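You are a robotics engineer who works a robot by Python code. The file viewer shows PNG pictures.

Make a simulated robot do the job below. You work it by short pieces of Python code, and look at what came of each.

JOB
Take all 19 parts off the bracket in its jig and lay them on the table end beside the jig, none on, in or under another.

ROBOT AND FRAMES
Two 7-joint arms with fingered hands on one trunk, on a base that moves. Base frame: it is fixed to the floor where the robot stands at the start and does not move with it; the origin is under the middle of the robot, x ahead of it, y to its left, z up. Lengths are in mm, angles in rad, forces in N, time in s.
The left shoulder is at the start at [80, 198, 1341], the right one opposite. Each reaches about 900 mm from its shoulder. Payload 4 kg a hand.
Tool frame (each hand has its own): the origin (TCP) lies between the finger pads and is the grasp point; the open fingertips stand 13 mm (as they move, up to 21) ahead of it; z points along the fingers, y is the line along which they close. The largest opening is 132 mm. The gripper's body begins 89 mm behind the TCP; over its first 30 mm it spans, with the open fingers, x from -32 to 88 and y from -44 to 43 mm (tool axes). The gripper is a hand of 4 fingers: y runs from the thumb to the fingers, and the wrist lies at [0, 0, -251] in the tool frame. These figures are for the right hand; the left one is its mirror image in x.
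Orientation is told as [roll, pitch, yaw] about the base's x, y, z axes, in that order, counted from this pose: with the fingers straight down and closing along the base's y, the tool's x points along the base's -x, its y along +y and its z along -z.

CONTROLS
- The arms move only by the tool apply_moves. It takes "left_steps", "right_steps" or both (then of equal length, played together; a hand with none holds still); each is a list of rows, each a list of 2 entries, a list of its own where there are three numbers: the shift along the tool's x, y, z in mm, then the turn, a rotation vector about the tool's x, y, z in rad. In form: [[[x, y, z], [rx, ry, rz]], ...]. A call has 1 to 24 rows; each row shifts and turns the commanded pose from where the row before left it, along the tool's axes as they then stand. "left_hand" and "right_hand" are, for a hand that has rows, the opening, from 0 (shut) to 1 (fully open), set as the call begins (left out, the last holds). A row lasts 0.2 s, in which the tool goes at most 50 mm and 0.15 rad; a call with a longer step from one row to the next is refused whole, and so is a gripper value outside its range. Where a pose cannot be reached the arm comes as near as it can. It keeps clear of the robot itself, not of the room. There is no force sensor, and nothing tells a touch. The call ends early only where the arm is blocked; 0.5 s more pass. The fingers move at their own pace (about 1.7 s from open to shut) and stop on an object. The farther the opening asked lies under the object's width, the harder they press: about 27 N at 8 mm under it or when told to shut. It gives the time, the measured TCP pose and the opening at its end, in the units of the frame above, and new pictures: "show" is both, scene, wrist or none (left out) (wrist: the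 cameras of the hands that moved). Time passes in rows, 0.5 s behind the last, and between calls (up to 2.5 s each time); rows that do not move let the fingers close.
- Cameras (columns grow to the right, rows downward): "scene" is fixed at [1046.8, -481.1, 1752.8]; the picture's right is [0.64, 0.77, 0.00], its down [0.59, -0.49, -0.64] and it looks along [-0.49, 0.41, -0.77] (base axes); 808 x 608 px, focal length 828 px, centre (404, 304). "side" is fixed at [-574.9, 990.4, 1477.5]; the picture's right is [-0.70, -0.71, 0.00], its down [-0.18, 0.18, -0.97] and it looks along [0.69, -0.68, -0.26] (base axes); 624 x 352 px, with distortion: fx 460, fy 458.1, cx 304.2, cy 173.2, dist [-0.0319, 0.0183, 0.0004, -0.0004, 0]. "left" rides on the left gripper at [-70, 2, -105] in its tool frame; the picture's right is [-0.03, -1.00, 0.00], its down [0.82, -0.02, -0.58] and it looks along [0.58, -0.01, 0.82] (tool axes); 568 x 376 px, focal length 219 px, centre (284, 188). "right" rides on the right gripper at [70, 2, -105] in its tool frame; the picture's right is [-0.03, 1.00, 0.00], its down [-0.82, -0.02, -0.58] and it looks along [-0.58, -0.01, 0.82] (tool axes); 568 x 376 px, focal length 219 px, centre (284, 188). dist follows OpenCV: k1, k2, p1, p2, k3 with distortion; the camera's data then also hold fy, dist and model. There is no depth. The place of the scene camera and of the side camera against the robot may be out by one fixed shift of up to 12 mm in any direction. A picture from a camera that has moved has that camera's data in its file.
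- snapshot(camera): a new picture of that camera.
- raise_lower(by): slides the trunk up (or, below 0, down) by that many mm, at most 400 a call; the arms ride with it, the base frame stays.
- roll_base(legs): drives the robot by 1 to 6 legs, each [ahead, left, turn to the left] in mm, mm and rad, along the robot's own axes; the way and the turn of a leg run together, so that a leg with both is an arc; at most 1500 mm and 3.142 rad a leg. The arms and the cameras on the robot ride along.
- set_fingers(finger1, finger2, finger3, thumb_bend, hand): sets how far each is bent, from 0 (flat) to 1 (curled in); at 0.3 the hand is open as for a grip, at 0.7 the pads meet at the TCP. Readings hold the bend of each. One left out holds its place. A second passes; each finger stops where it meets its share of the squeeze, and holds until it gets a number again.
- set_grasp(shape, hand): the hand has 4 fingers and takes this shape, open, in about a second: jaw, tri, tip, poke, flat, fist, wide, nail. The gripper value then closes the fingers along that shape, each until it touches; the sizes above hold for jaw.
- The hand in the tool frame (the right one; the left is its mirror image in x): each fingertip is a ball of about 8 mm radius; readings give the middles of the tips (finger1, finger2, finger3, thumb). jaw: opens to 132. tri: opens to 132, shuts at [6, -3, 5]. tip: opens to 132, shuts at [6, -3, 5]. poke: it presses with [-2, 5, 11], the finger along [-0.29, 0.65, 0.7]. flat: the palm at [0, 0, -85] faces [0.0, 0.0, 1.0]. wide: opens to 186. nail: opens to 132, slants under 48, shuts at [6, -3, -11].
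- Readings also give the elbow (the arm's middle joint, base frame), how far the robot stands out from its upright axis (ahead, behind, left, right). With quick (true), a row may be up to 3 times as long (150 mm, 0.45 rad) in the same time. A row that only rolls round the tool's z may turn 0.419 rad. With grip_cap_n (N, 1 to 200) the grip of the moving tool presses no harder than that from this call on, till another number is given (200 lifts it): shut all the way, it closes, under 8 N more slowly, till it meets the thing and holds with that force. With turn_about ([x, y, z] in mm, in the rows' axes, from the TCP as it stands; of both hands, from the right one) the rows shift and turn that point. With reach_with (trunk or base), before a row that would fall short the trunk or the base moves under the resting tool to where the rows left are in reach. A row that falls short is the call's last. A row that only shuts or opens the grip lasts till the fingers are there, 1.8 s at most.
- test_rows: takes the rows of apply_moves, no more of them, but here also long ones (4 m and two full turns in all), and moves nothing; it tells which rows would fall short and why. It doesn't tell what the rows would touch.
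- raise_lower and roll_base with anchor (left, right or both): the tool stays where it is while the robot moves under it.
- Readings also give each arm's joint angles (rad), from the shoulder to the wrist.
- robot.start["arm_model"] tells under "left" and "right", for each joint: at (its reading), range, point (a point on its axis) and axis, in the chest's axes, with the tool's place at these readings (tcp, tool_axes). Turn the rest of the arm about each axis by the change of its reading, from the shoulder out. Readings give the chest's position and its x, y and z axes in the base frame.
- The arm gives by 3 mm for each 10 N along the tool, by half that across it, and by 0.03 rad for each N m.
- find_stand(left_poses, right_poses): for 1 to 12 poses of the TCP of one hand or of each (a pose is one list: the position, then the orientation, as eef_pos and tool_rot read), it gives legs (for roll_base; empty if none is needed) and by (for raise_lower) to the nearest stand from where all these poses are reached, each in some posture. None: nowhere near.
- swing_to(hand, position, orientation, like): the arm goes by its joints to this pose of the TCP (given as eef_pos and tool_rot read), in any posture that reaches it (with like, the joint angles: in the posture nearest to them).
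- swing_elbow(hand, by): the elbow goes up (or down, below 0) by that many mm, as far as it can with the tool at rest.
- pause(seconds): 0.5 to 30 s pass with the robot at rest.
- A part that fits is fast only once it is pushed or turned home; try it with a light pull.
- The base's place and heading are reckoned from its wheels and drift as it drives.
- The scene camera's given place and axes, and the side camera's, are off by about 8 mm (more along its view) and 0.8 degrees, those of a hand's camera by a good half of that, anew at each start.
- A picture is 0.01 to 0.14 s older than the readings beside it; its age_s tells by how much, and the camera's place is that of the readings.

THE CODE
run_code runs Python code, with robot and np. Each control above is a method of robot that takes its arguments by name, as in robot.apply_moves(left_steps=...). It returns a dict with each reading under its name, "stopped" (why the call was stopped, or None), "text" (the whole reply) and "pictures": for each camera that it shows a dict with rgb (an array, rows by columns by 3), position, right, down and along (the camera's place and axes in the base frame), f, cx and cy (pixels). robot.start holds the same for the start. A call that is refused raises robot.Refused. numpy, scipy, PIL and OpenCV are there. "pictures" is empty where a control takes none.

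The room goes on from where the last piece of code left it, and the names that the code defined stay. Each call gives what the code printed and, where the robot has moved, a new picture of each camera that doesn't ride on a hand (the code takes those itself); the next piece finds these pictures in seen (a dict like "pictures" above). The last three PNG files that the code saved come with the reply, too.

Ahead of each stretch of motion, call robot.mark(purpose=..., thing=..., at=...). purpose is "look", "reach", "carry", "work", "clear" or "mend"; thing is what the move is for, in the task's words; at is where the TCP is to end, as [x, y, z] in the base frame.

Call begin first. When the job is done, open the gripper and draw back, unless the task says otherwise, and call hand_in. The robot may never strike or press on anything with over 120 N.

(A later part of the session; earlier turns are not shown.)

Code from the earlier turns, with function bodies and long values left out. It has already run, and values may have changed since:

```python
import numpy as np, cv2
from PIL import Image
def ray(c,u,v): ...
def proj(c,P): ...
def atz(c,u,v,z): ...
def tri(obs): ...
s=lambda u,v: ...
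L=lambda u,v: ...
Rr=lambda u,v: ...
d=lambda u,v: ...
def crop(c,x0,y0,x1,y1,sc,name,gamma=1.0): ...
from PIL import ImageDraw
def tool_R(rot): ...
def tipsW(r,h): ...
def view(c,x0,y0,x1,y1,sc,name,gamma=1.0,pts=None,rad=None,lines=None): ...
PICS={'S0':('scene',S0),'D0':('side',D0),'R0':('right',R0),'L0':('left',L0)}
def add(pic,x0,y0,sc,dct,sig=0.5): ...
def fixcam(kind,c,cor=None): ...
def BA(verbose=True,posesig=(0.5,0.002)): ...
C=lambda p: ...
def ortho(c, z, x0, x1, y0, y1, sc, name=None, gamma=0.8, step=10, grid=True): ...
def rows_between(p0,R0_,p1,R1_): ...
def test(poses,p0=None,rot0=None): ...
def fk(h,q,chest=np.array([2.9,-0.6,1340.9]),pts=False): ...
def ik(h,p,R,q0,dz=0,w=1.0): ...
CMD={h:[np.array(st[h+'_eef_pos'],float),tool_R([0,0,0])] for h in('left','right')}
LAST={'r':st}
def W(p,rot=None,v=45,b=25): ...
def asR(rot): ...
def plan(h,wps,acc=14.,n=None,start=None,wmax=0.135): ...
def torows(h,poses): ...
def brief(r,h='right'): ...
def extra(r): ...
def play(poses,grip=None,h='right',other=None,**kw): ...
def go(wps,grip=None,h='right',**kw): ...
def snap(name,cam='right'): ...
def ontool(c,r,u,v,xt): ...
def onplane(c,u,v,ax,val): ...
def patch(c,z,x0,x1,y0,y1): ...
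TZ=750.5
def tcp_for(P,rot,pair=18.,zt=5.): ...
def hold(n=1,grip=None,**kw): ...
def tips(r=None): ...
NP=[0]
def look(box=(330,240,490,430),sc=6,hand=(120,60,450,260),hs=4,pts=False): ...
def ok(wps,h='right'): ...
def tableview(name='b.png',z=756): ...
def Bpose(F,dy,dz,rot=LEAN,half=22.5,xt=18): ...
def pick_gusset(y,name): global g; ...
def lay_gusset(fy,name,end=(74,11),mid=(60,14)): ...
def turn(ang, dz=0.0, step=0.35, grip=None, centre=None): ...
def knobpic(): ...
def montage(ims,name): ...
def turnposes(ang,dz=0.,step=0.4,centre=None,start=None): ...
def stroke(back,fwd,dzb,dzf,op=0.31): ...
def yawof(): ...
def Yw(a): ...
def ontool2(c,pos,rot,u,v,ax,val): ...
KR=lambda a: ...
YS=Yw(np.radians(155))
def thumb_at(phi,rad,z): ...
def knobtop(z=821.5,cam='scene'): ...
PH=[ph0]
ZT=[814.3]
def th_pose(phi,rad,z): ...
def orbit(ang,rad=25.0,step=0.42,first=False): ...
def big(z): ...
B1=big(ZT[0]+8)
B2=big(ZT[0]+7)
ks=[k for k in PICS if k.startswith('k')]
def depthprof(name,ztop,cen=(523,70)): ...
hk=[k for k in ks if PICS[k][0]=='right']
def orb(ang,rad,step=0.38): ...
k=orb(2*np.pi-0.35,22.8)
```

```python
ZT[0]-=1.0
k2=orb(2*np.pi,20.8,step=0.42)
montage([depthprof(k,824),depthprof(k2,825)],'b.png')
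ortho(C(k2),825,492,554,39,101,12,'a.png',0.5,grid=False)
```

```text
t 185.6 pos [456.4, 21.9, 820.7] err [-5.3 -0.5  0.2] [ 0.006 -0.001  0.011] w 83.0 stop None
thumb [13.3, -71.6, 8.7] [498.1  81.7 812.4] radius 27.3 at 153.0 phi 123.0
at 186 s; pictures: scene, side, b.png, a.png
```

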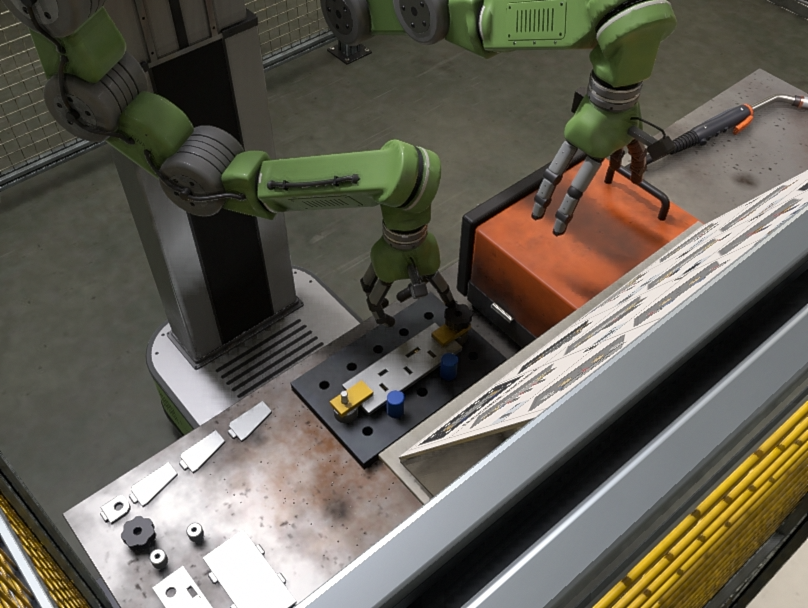

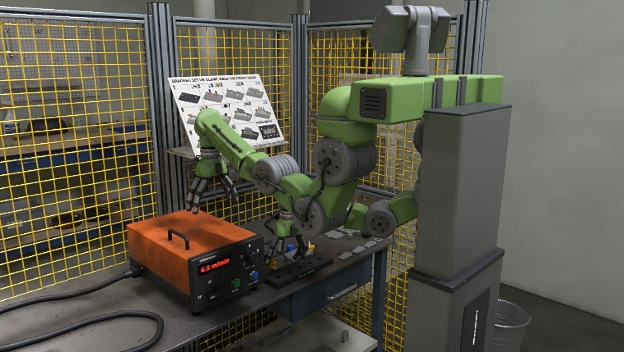

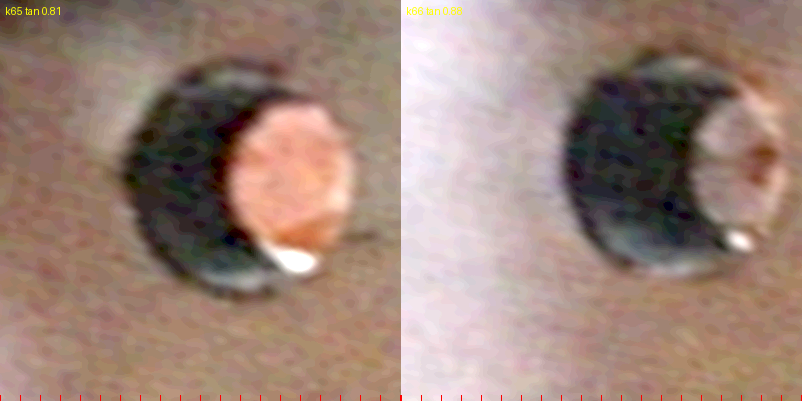

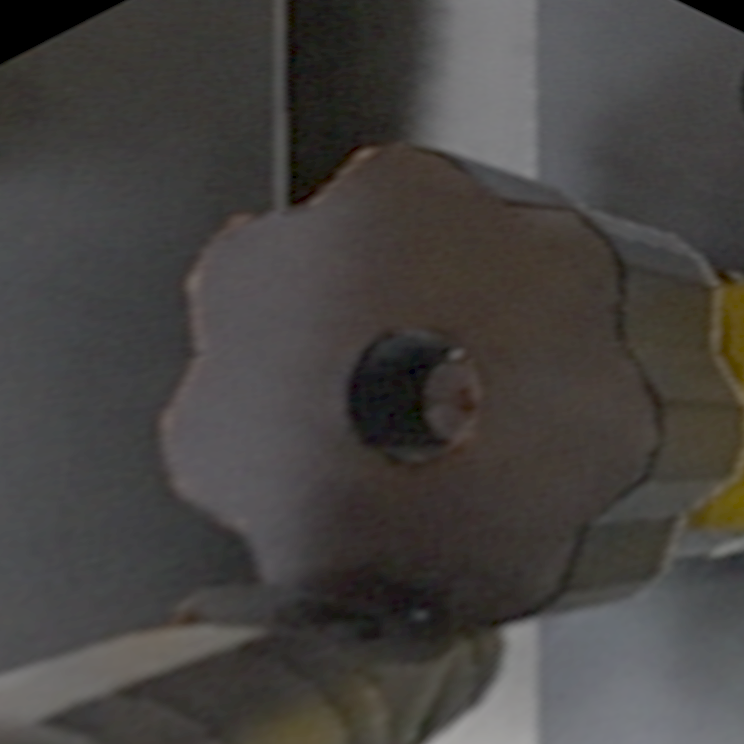

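```python
k3=orb(2*np.pi,21.0,step=0.42)
montage([depthprof(k2,825),depthprof(k3,826)],'b.png')
ortho(C(k3),826,492,554,39,101,12,'a.png',0.5,grid=False)
```

```text
t 189.3 pos [459.1, 26.6, 824.6] err [-2.5  4.   2.3] [ 0.012 -0.011  0.015] w 85.6 stop None
thumb [16.0, -72.6, 6.4] [503.5  86.4 819.4] radius 25.6 at 138.0 phi 123.0
at 189 s; pictures: scene, side, b.png, a.png
```

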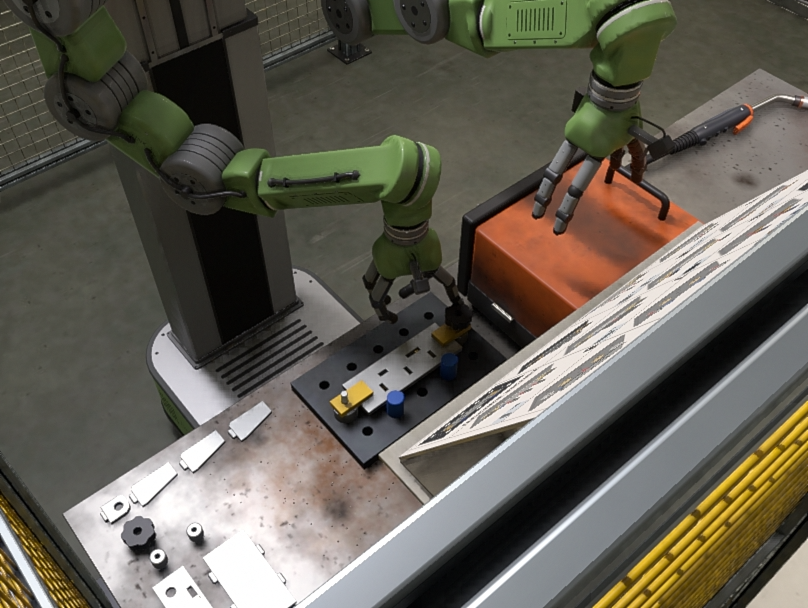

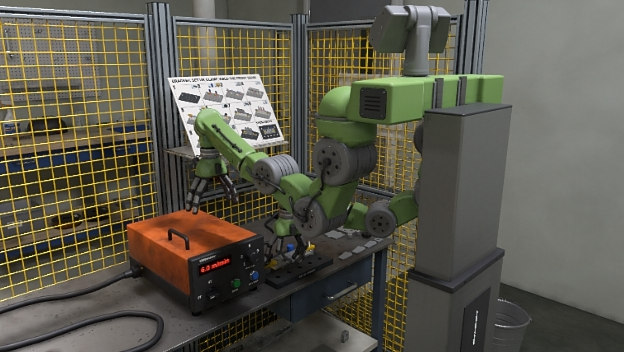

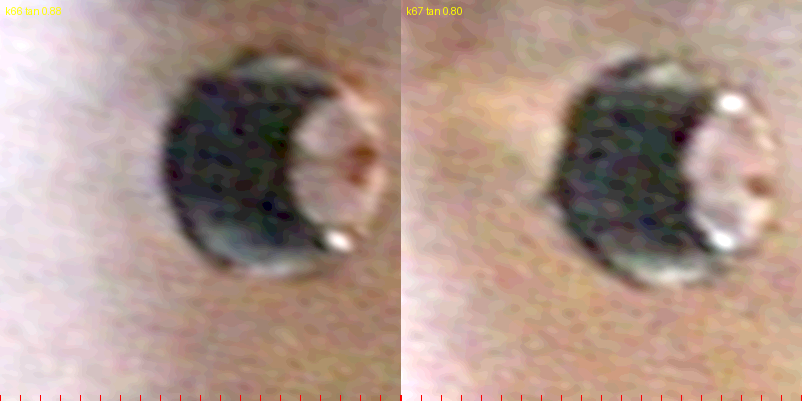

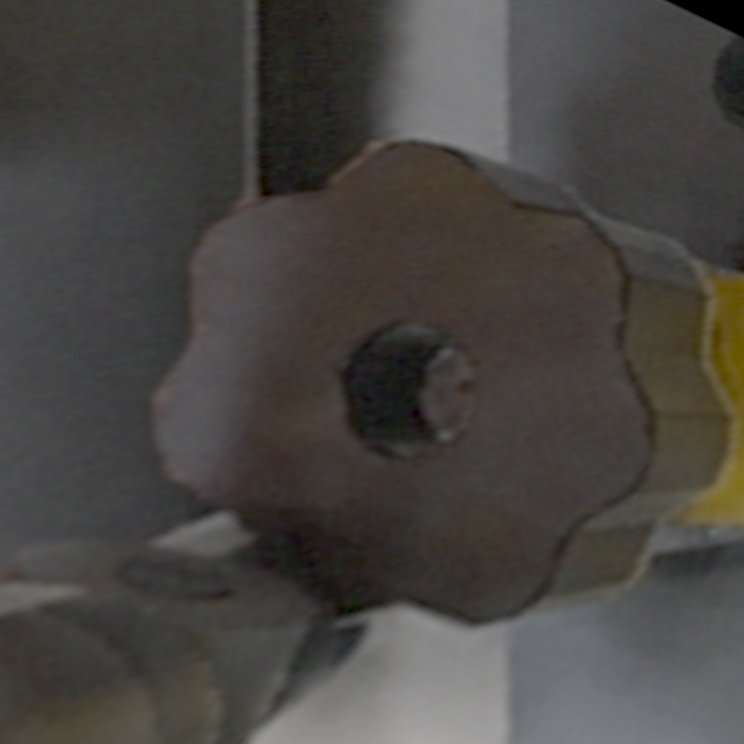

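```python
def handpts(ym=61,yd=51,th=None):
    P=[[x,s*ym,-46] for x in(-27.5,27.5) for s in(-1,1)]+[[x,s*yd,-14] for x in(-27.5,27.5) for s in(-1,1)]
    P+=[[x,s*44,z] for x in(-33,33) for s in(-1,1) for z in(-90,-115)]+[[-53,s*7,z] for s in(-1,1) for z in(-106,-134)]+[[88,s*20,-105] for s in(-1,1)]
    if th: P+=[[x,-th,z] for x in(8.5,27.5) for z in(5,-14)]
    return np.array(P,float)
def wall(ps,thumb=None):
    out=[]
    for i,(p_,R_) in enumerate(ps):
        Wp=p_+handpts(th=None if thumb is None else max(thumb-8*i,40))@R_.T;m=Wp[:,2]<945
        out.append(Wp[m,1].max())
    return np.round(out)
ph=np.radians(128);K2=np.array([523.2,70.2,817.8]);ya=np.radians(58)
out=[W(th_pose(ph,33,ZT[0]+3)[0],YS,v=8,b=5),W(th_pose(ph,33,842)[0],YS,v=14)]
ps1=plan('right',out);g=tcp_for(K2,KR(ya),pair=0)
ps2=plan('right',[W([500,48,853],[0,-0.09,np.radians(105)],b=20),W(g+[0,0,27],KR(ya+0.03),b=10),W(g,KR(ya),v=9)],start=ps1[-1])
print(wall(ps1,95));print(wall(ps2,88))
if wall(ps2,88).max()<123 and wall(ps1,88).max()<123:
    robot.mark(purpose='reach',thing='left knob: grip it again',at=g.tolist())
    play(ps1);tips();play(ps2,grip=0.29);tips()
    look(box=(390,230,520,380),sc=8,hand=(210,110,360,240),hs=7)
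```

```text
[109. 106.  99.  98.]
[106.  99.  99.  99.  97.  94.  91.  87.  84.  82.  92. 101. 110. 115.
 118. 120. 120. 121.]
t 190.5 pos [452.0, 29.9, 845.5] err [-0.6 -1.   0.3] [ 0.001 -0.003  0.001] w 77.9 stop None
tips [[17.9, 26.8, 5.2], [-18.5, 28.1, 4.8], [-17.4, -0.1, -0.7], [17.8, -66.9, 9.6]] bend [0.58, 0.58, 0.75, 0.32]
 world [[456.9, -1.9, 840.3], [423.4, 12.2, 840.6], [436.3, 37.3, 846.2], [496.4, 83.1, 836.1]]
t 194.4 pos [521.1, 69.1, 823.2] err [-1.8 -0.6  0.4] [0.001 0.    0.005] w 38.3 stop None
tips [[18.4, 27.9, 5.6], [-17.4, 27.4, 5.3], [-17.8, -26.7, 4.5], [19.4, -26.6, 5.2]] bend [0.58, 0.58, 0.59, 0.58]
 world [[488.1, 68.8, 815.4], [507.2, 98.7, 820.1], [553.4, 70.6, 820.9], [533.9, 39.3, 815.7]]
pic 68
at 194 s; pictures: scene, side, a.png, b.png
```

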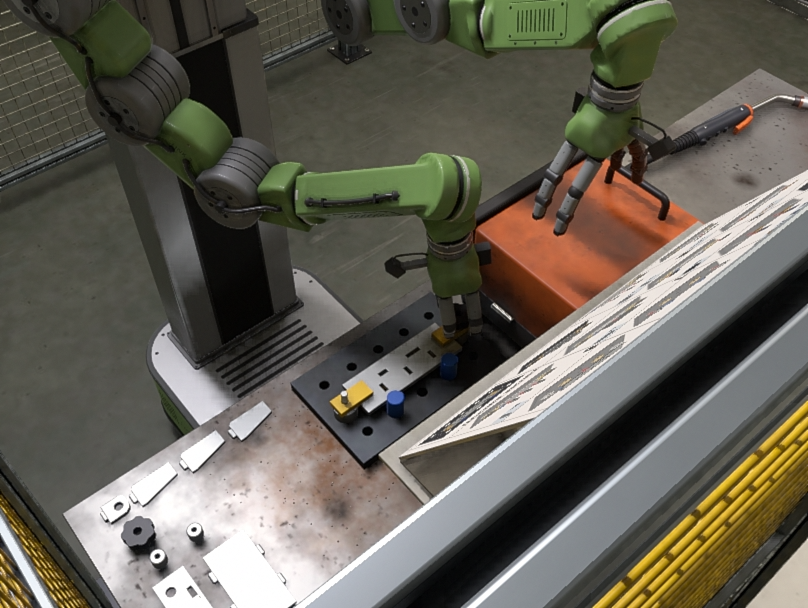

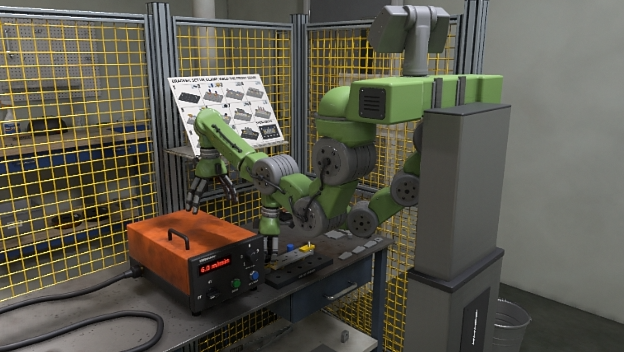

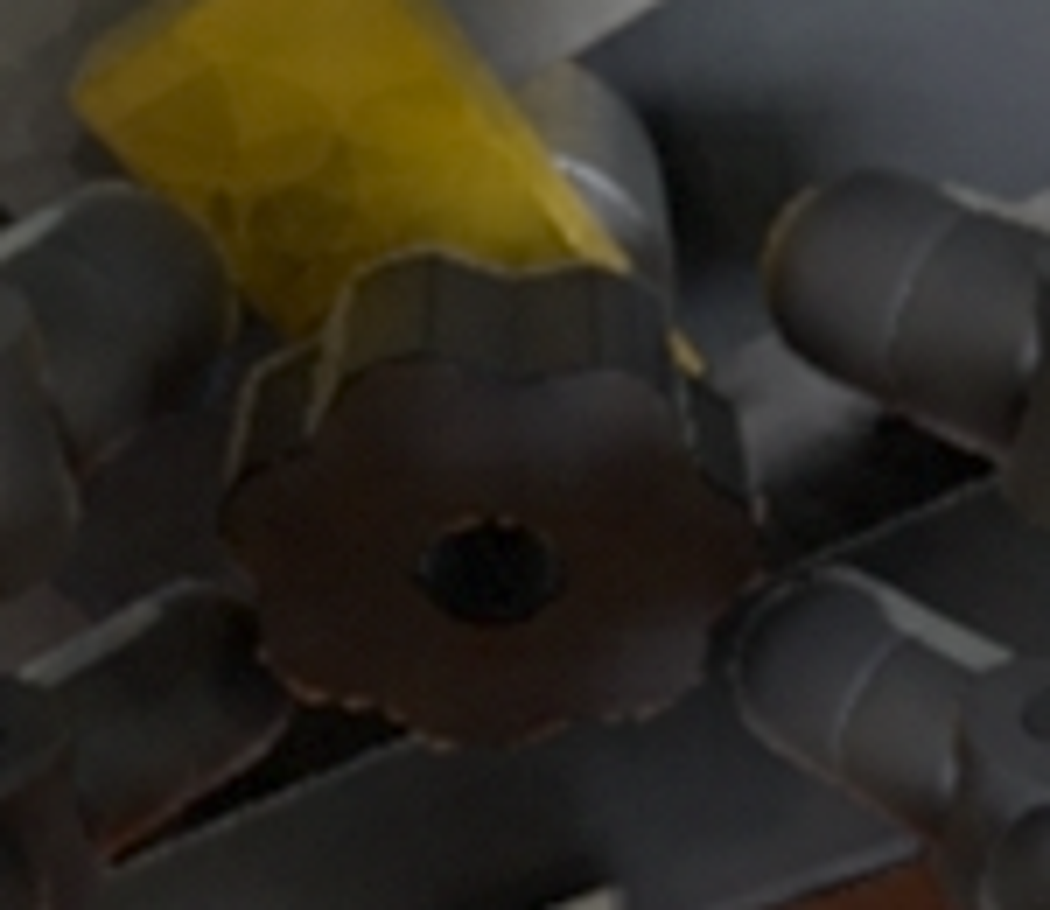

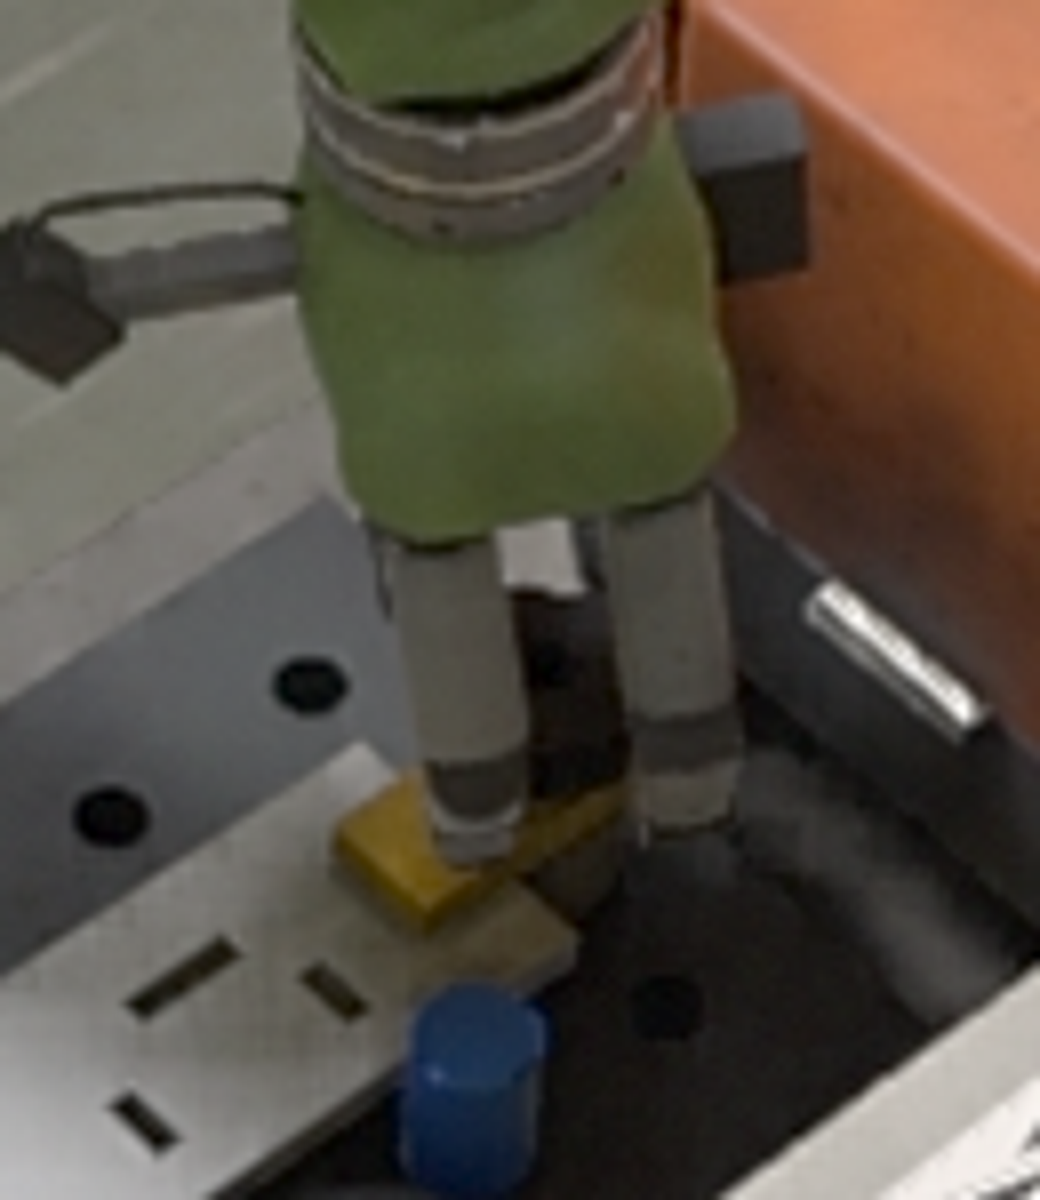

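```python
robot.mark(purpose='work',thing='left knob: unscrew it',at=(g+[0,0,4.5]).tolist())
r=play([tuple(CMD['right'])]*2+turnposes(np.radians(64),4.5,step=0.145,centre=K2),grip=0);tips()
look(box=(390,230,520,380),sc=8,hand=(210,110,360,240),hs=7)
montage([depthprof('r68',825),depthprof('r%d'%LAST['k'],826)],'c.png')
```

```text
t 197.6 pos [522.6, 68.6, 822.5] err [-0.9 -1.1 -4.8] [-0.001  0.003 -0.005] w 18.6 stop None
tips [[18.3, 11.7, 4.8], [-18.2, 13.9, 4.4], [-17.7, -16.2, 5.2], [19.8, -13.4, 3.7]] bend [0.68, 0.67, 0.65, 0.65]
 world [[521.9, 47.5, 815.6], [501.0, 77.1, 820.4], [526.8, 92.6, 819.4], [544.1, 59.3, 816.4]]
pic 69
at 198 s; pictures: scene, side, a.png, b.png, c.png
```

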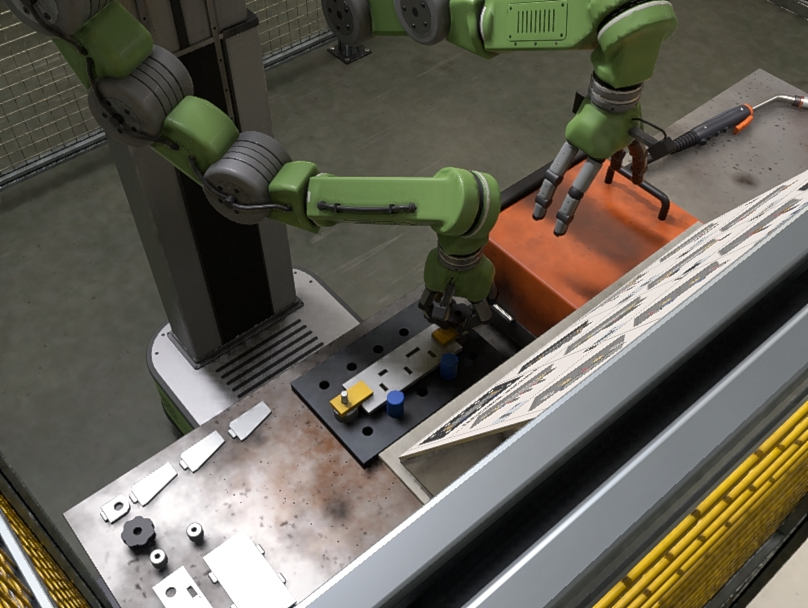

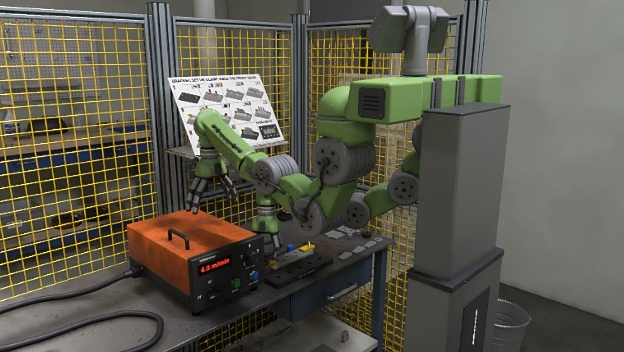

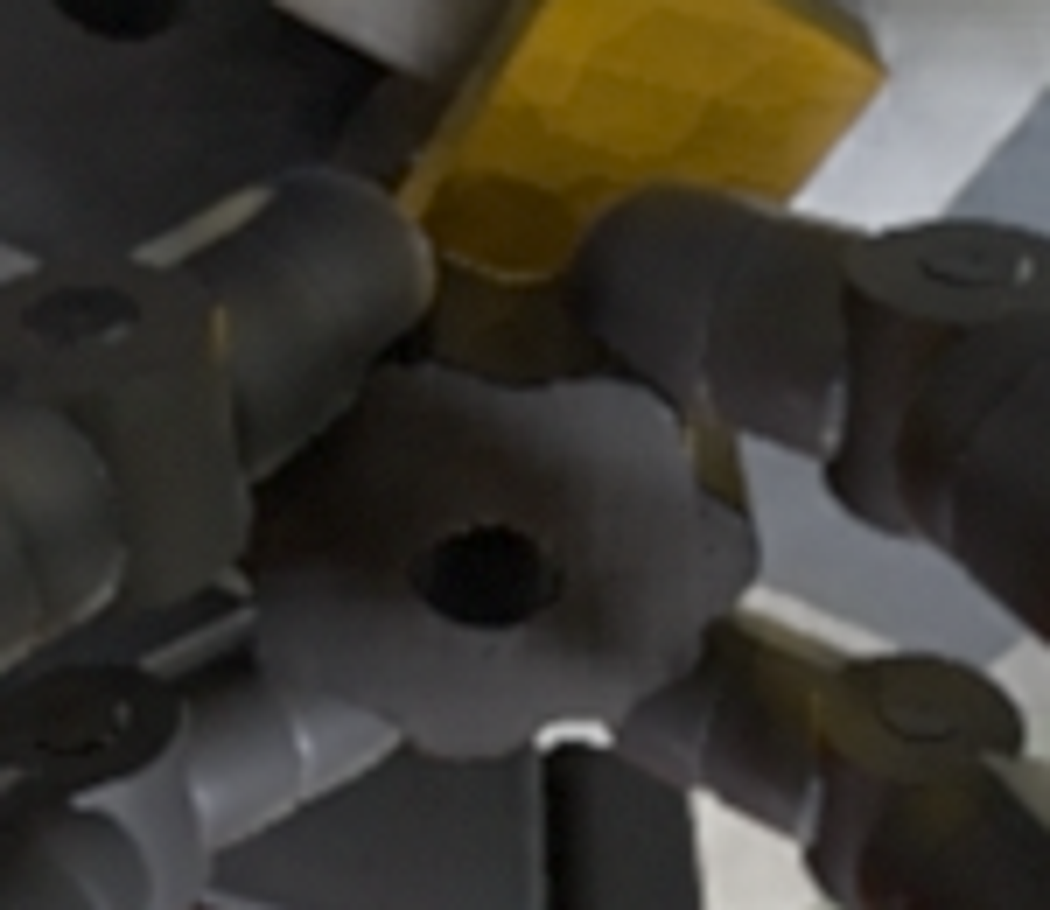

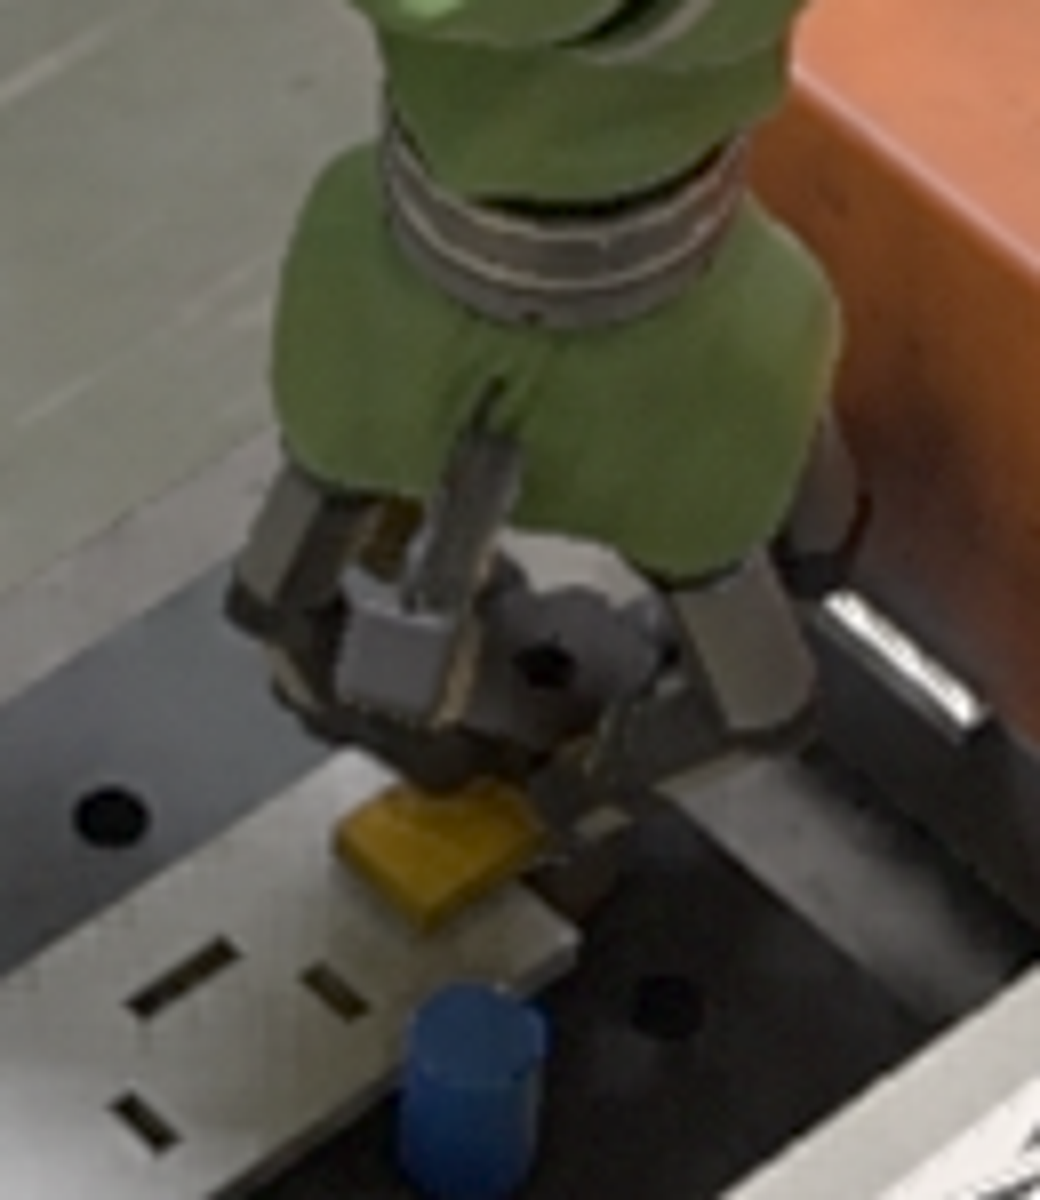

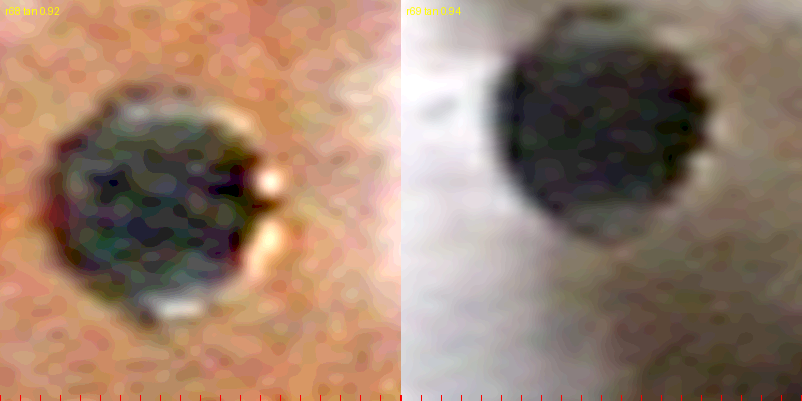

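```python
def stroke2():
    play([tuple(CMD['right'])]+turnposes(-np.radians(64),-4.2,step=0.145,centre=K2),grip=0.29)
    z0=LAST['r']['right_eef_pos'][2]
    r=play([tuple(CMD['right'])]*2+turnposes(np.radians(64),4.5,step=0.145,centre=K2),grip=0)
    e=r['right_eef_pos'][2]-CMD['right'][0][2];print('  rise',round(r['right_eef_pos'][2]-z0,1),'give',round(e,1),r['right_fingertips'])
    return e
for i in range(3):
    if stroke2()>-2.3: break
look(box=(390,230,520,380),sc=8,hand=(210,110,360,240),hs=7)
```

```text
t 200.5 pos [521.1, 69.5, 822.9] err [-1.8 -0.2 -0.2] [0.    0.004 0.   ] w 39.5 stop None
t 203.7 pos [521.4, 67.3, 823.1] err [-2.1 -2.4 -4.5] [-0.004  0.007 -0.001] w 19.5 stop None
  rise 0.2 give -4.5 [[17.9, 12.5, 2.5], [-17.9, 13.5, 3.5], [-17.5, -17.0, 4.6], [21.6, -11.5, 2.2]]
t 206.8 pos [520.4, 68.0, 824.3] err [-2.5 -1.7  0.9] [-0.     0.001  0.004] w 37.9 stop None
t 210.2 pos [522.3, 67.1, 829.5] err [-1.2 -2.6  1.6] [-0.     0.002  0.002] w 16.7 stop None
  rise 5.2 give 1.6 [[18.1, 11.3, 3.6], [-17.6, 15.5, 4.1], [-18.5, -17.1, 4.0], [21.1, -9.3, 2.1]]
pic 70
at 210 s; pictures: scene, side, a.png, b.png
```

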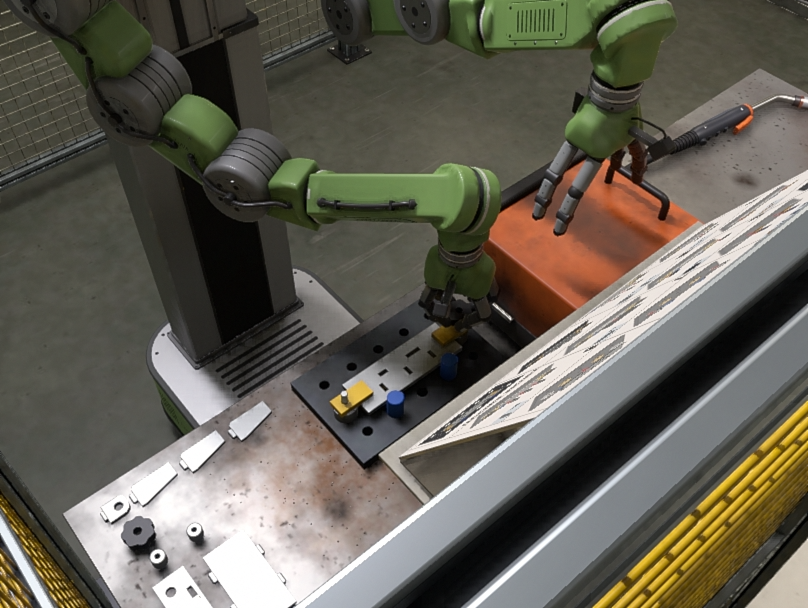

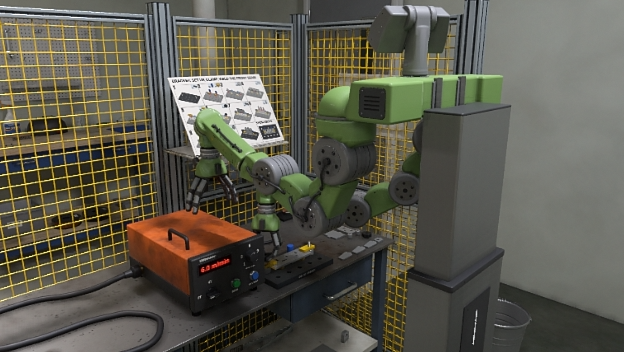

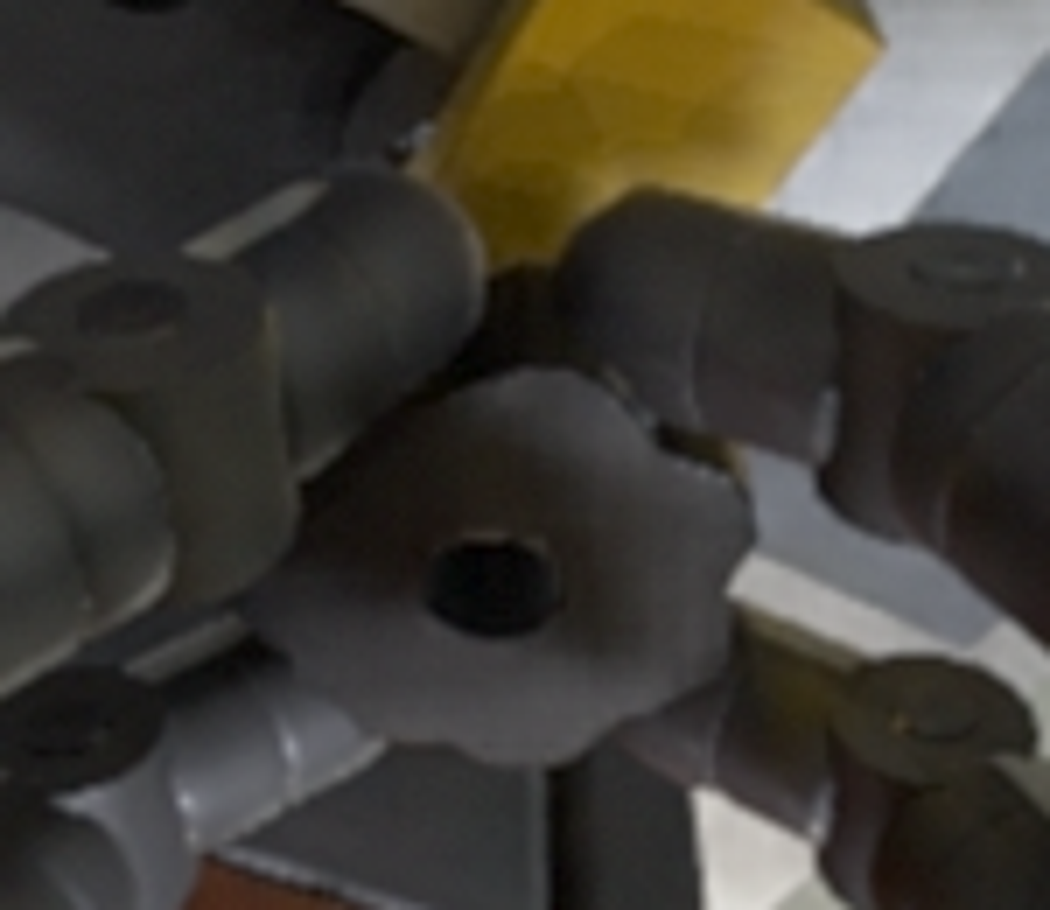

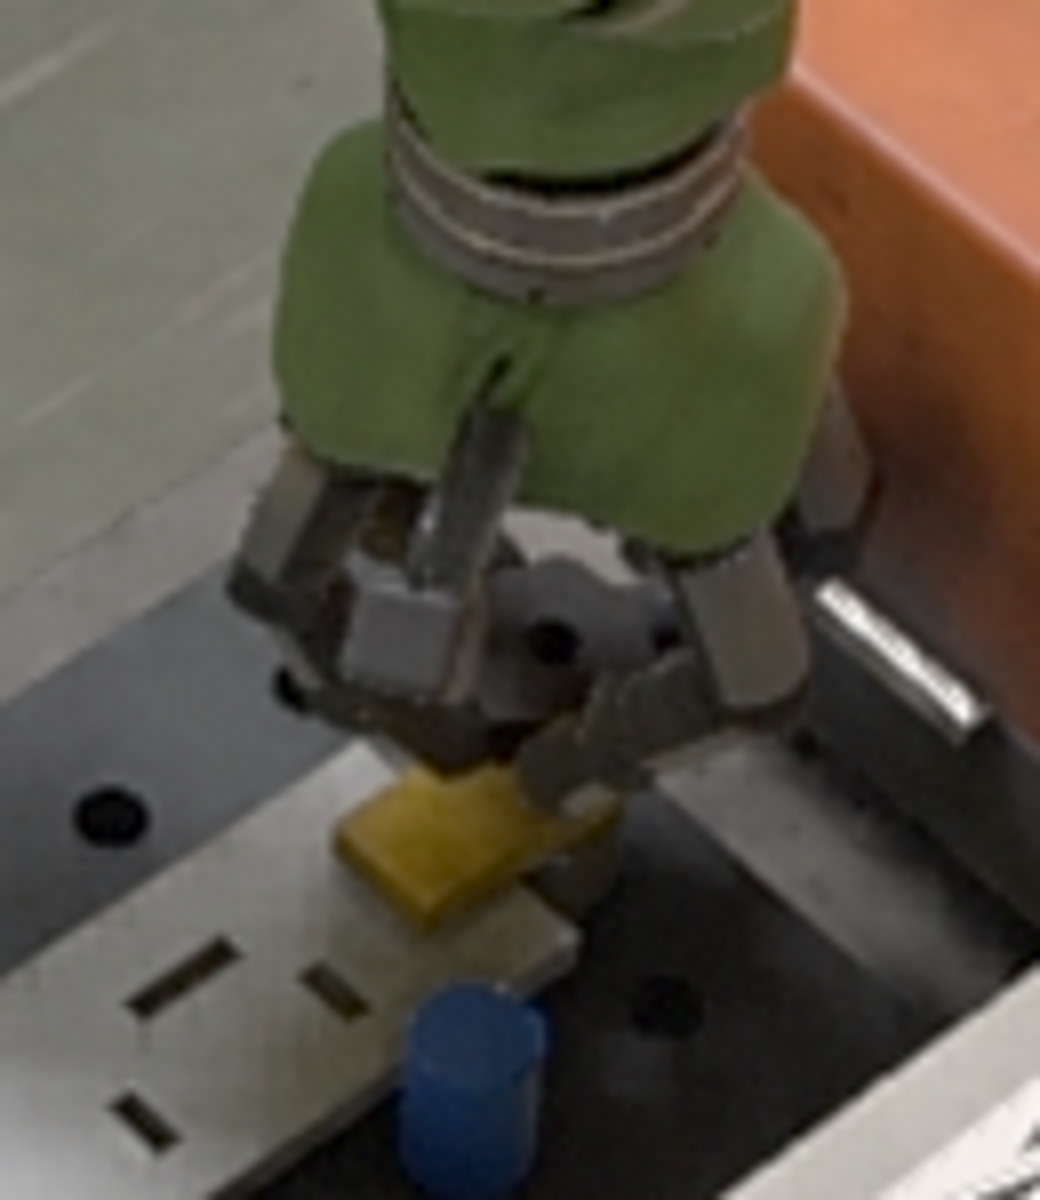

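```python
p0=CMD['right'][0].copy();y0=np.radians(122);ye=3.08
p=tcp_for([491,-378,TZ+13.4],KR(ye),pair=0)
wp=[W(p0+[0,0,14],KR(y0),v=5,b=0),W(p0+[0,-3,28],KR(y0),v=14,b=10),W([515,-40,860],KR(y0+0.15),b=40),W([500,-260,848],KR(2.9),b=60),W(p+[0,0,42],KR(ye),b=16),W(p,KR(ye),v=8)]
print(wall(plan('right',wp))[:10])
if ok(wp):
    robot.mark(purpose='carry',thing='left knob',at=p.tolist())
    go(wp);tips();look(box=None);Image.open('a.png').save('c.png')
    robot.mark(purpose='clear',thing='left knob',at=(p+[0,0,35]).tolist())
    hold(1,grip=0.29);tips()
    look(box=(315,305,475,435),sc=9)
```

```text
[ 121.  121.  120.  116.   97.   64.   22.  -19.  -61. -104.]
every row is in reach
t 214.7 pos [488.3, -379.5, 768.8] err [-3.3 -1.5 -0.1] [ 0.     0.002 -0.004] w 16.0 stop None
tips [[17.2, 10.3, 2.5], [-17.9, 13.7, 3.7], [-18.2, -17.8, 4.7], [21.1, -9.3, 2.1]] bend [0.7, 0.67, 0.64, 0.67]
 world [[504.4, -390.9, 764.2], [469.2, -392.0, 767.3], [470.9, -360.5, 766.3], [509.6, -371.6, 764.1]]
pic 71
t 215.8 pos [488.1, -379.3, 769.0] err [-3.5 -1.3  0.1] [ 0.    -0.    -0.006] w 38.8 stop None
tips [[17.3, 28.3, 5.5], [-17.4, 28.1, 5.3], [-17.9, -28.5, 6.1], [17.4, -27.9, 4.6]] bend [0.58, 0.58, 0.58, 0.58]
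 world [[502.7, -408.7, 761.5], [468.3, -406.1, 765.8], [471.6, -349.6, 765.1], [506.7, -352.6, 762.4]]
pic 72
at 216 s; pictures: scene, side, c.png, a.png, b.png
```

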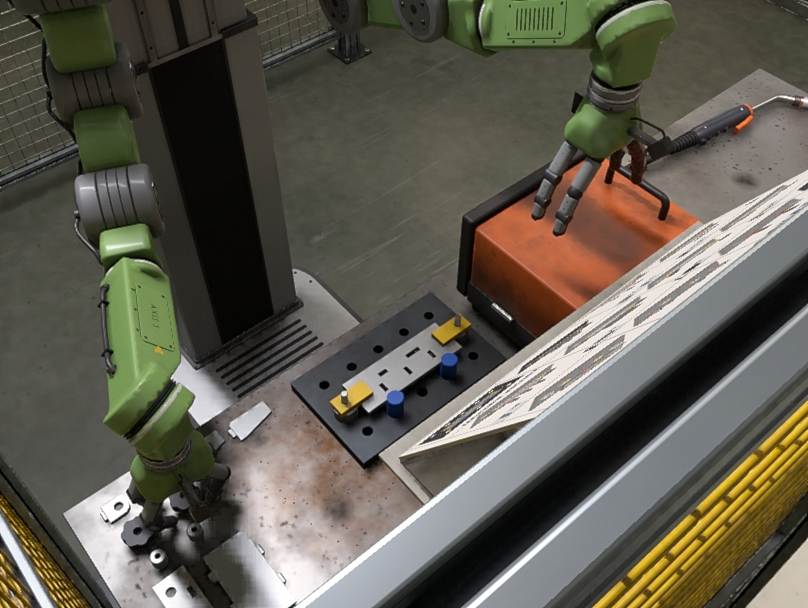

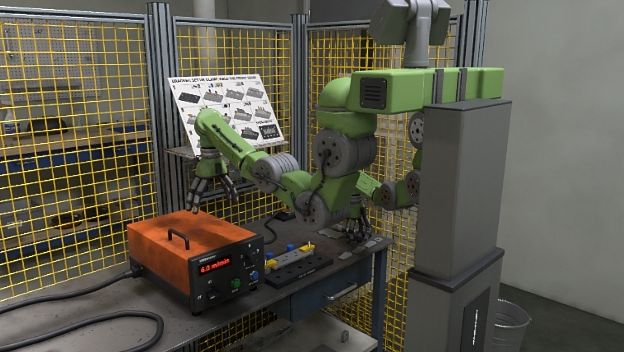

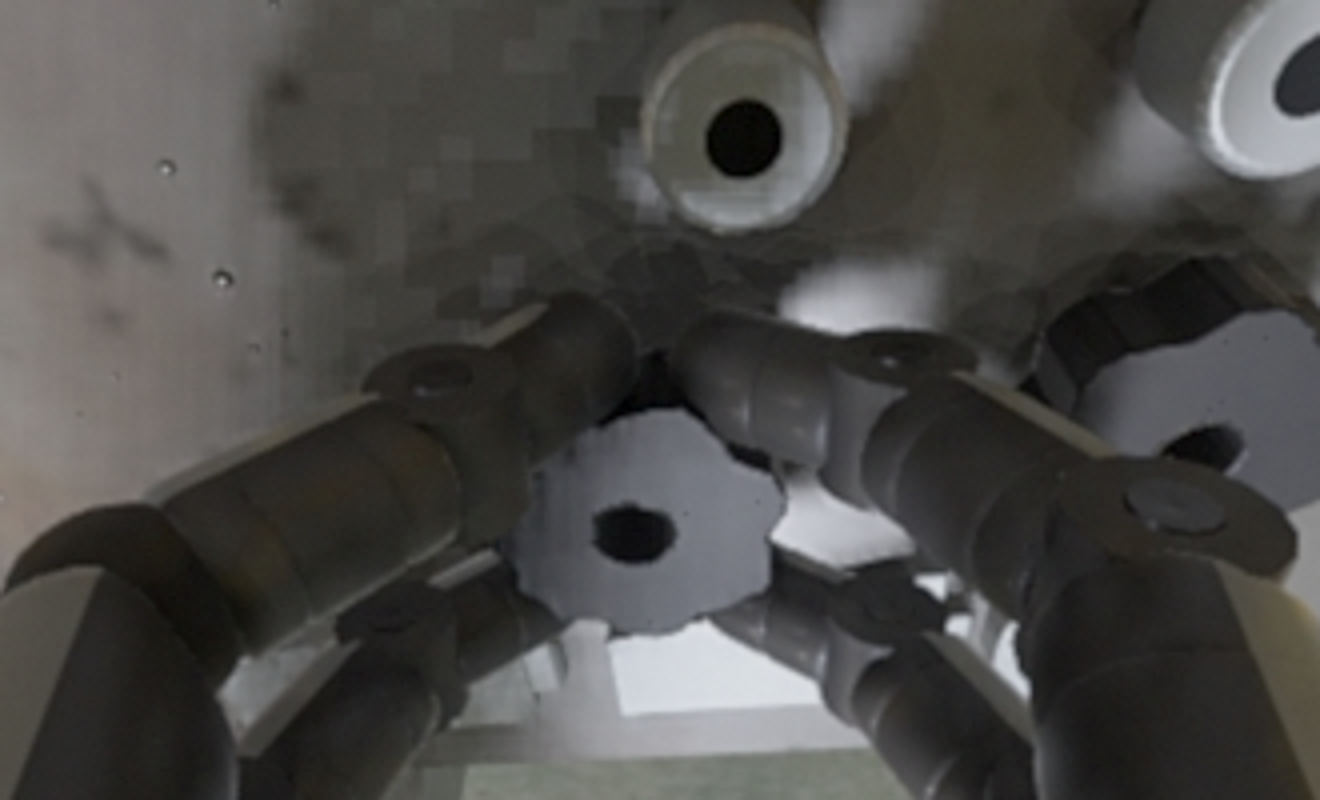

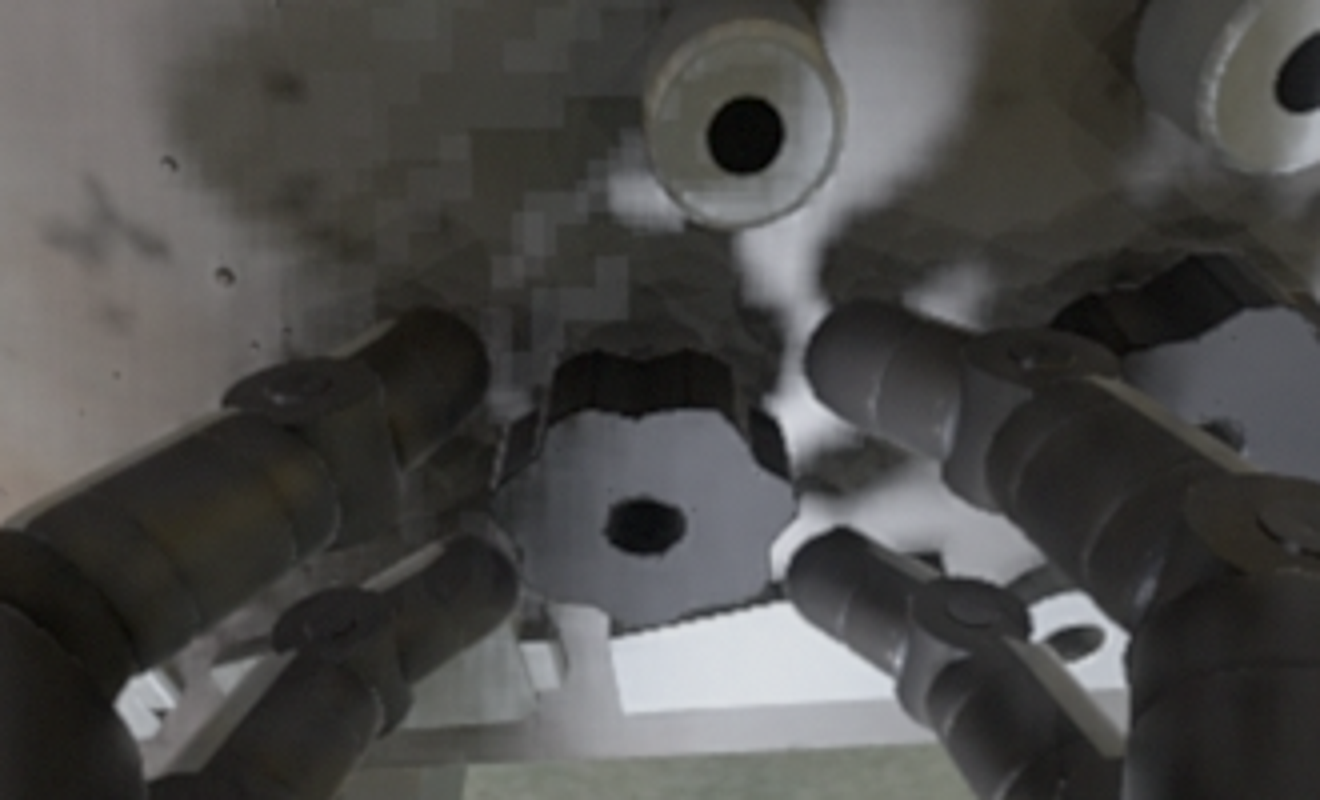

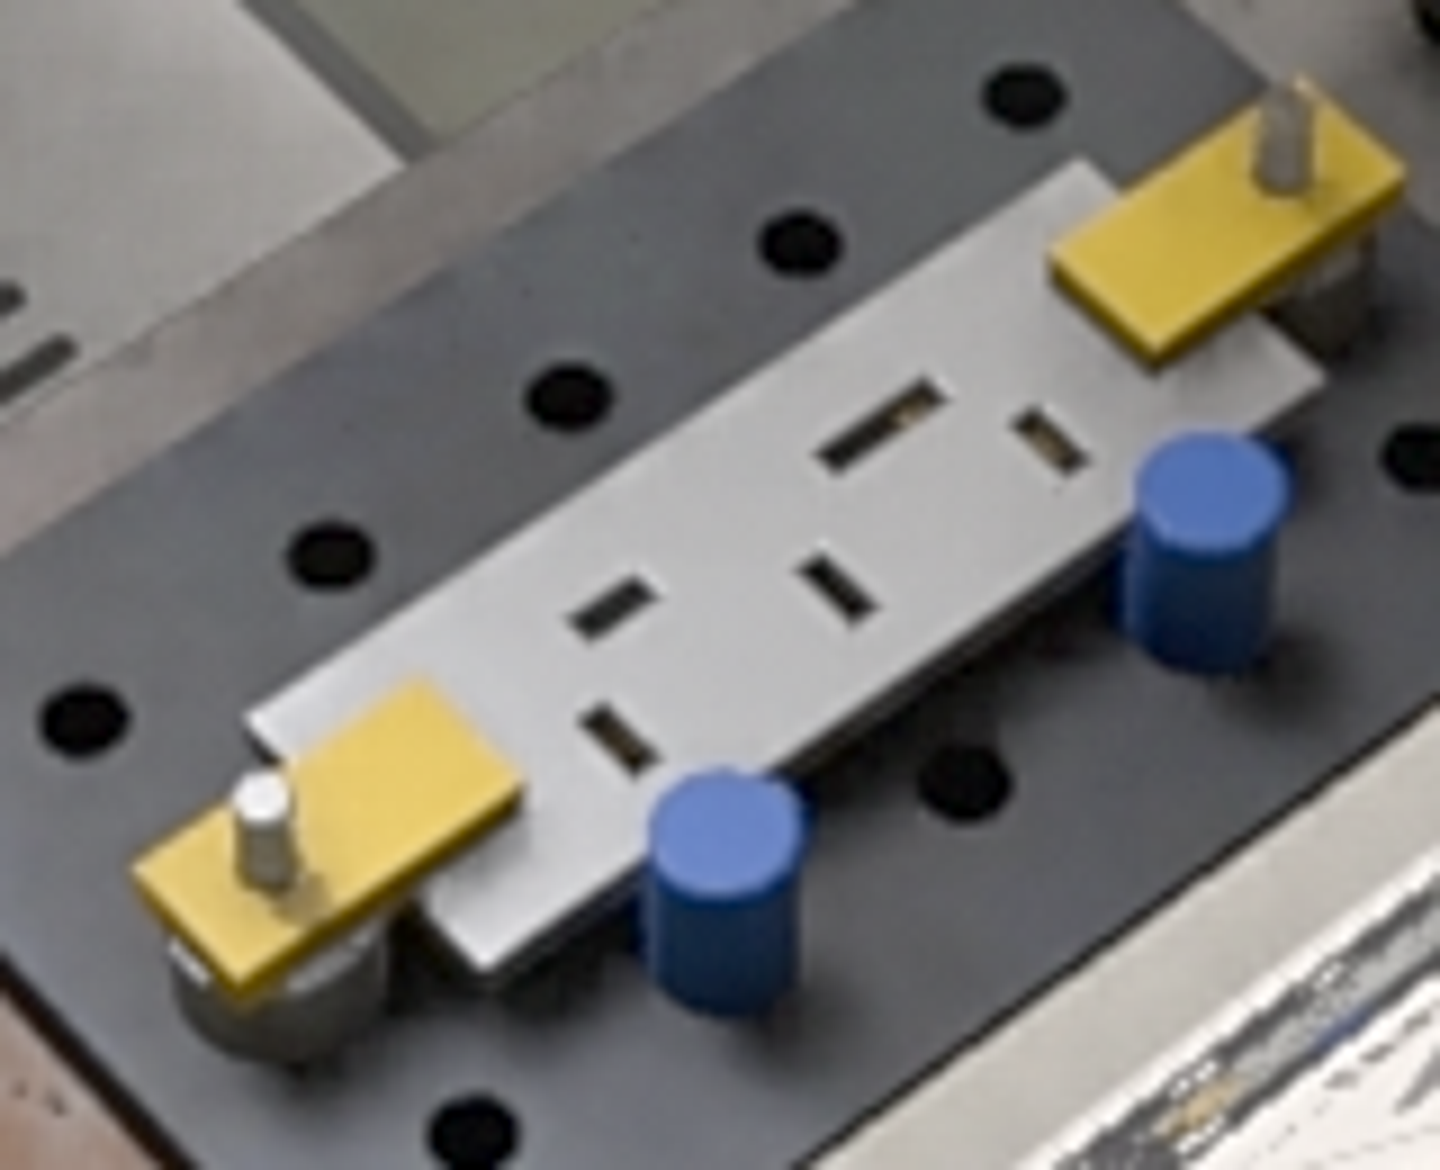

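```python
import inspect
cs=snap('s80','scene');LAST['cs']=cs
ortho(cs,800,420,620,-190,120,4,'a.png',0.8,step=20)
Image.fromarray(cs['rgb']).save('b.png')
view(cs,380,190,560,360,6,'c.png',0.7)
print(LAST['r']['text'][:1500])
```

```text
time_s: 215.8
left_eef_pos: [599.7, 213.3, 1030.7]
left_tool_rot: [0.0, 0.003, 0.002]
left_grip_width: 132.0
left_shape: jaw
left_bend: [0.3, 0.3, 0.3, 0.3]
left_fingertips: [[-18.2, 74.6, 4.8], [18.4, 74.6, 5.1], [17.2, -74.6, 4.9], [-17.9, -74.3, 5.5]]
left_joint angles: [0.033, 0.398, 1.316, 0.314, 1.96, 2.738, -2.786]
left_elbow: [304.8, 203.6, 1179.4]
right_eef_pos: [488.1, -379.3, 769.0]
right_tool_rot: [0.0, -0.12, 3.074]
right_grip_width: 38.8
right_shape: tri
right_bend: [0.58, 0.58, 0.58, 0.58]
right_fingertips: [[17.3, 28.3, 5.5], [-17.4, 28.1, 5.3], [-17.9, -28.5, 6.1], [17.4, -27.9, 4.6]]
right_joint angles: [0.4, 0.08, 0.817, 0.754, 2.328, 2.199, -2.684]
right_elbow: [230.9, -263.1, 1031.9]
right joints allow a turn about the tool's z of: [5.76, -0.349]
trunk travel left (down, up): [-686.0, 154.0]
robot x, y, heading: [-0.7, 1.7, -0.002]
stands out: [694.0, 275.0, 297.0, 446.0]
chest position: [3.6, -0.7, 1276.2]
chest axes: [[1.0, 0.0, -0.0028], [0.0, 1.0, 0.0005], [0.0028, -0.0005, 1.0]]
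at 216 s; pictures: a.png, b.png, c.png
```

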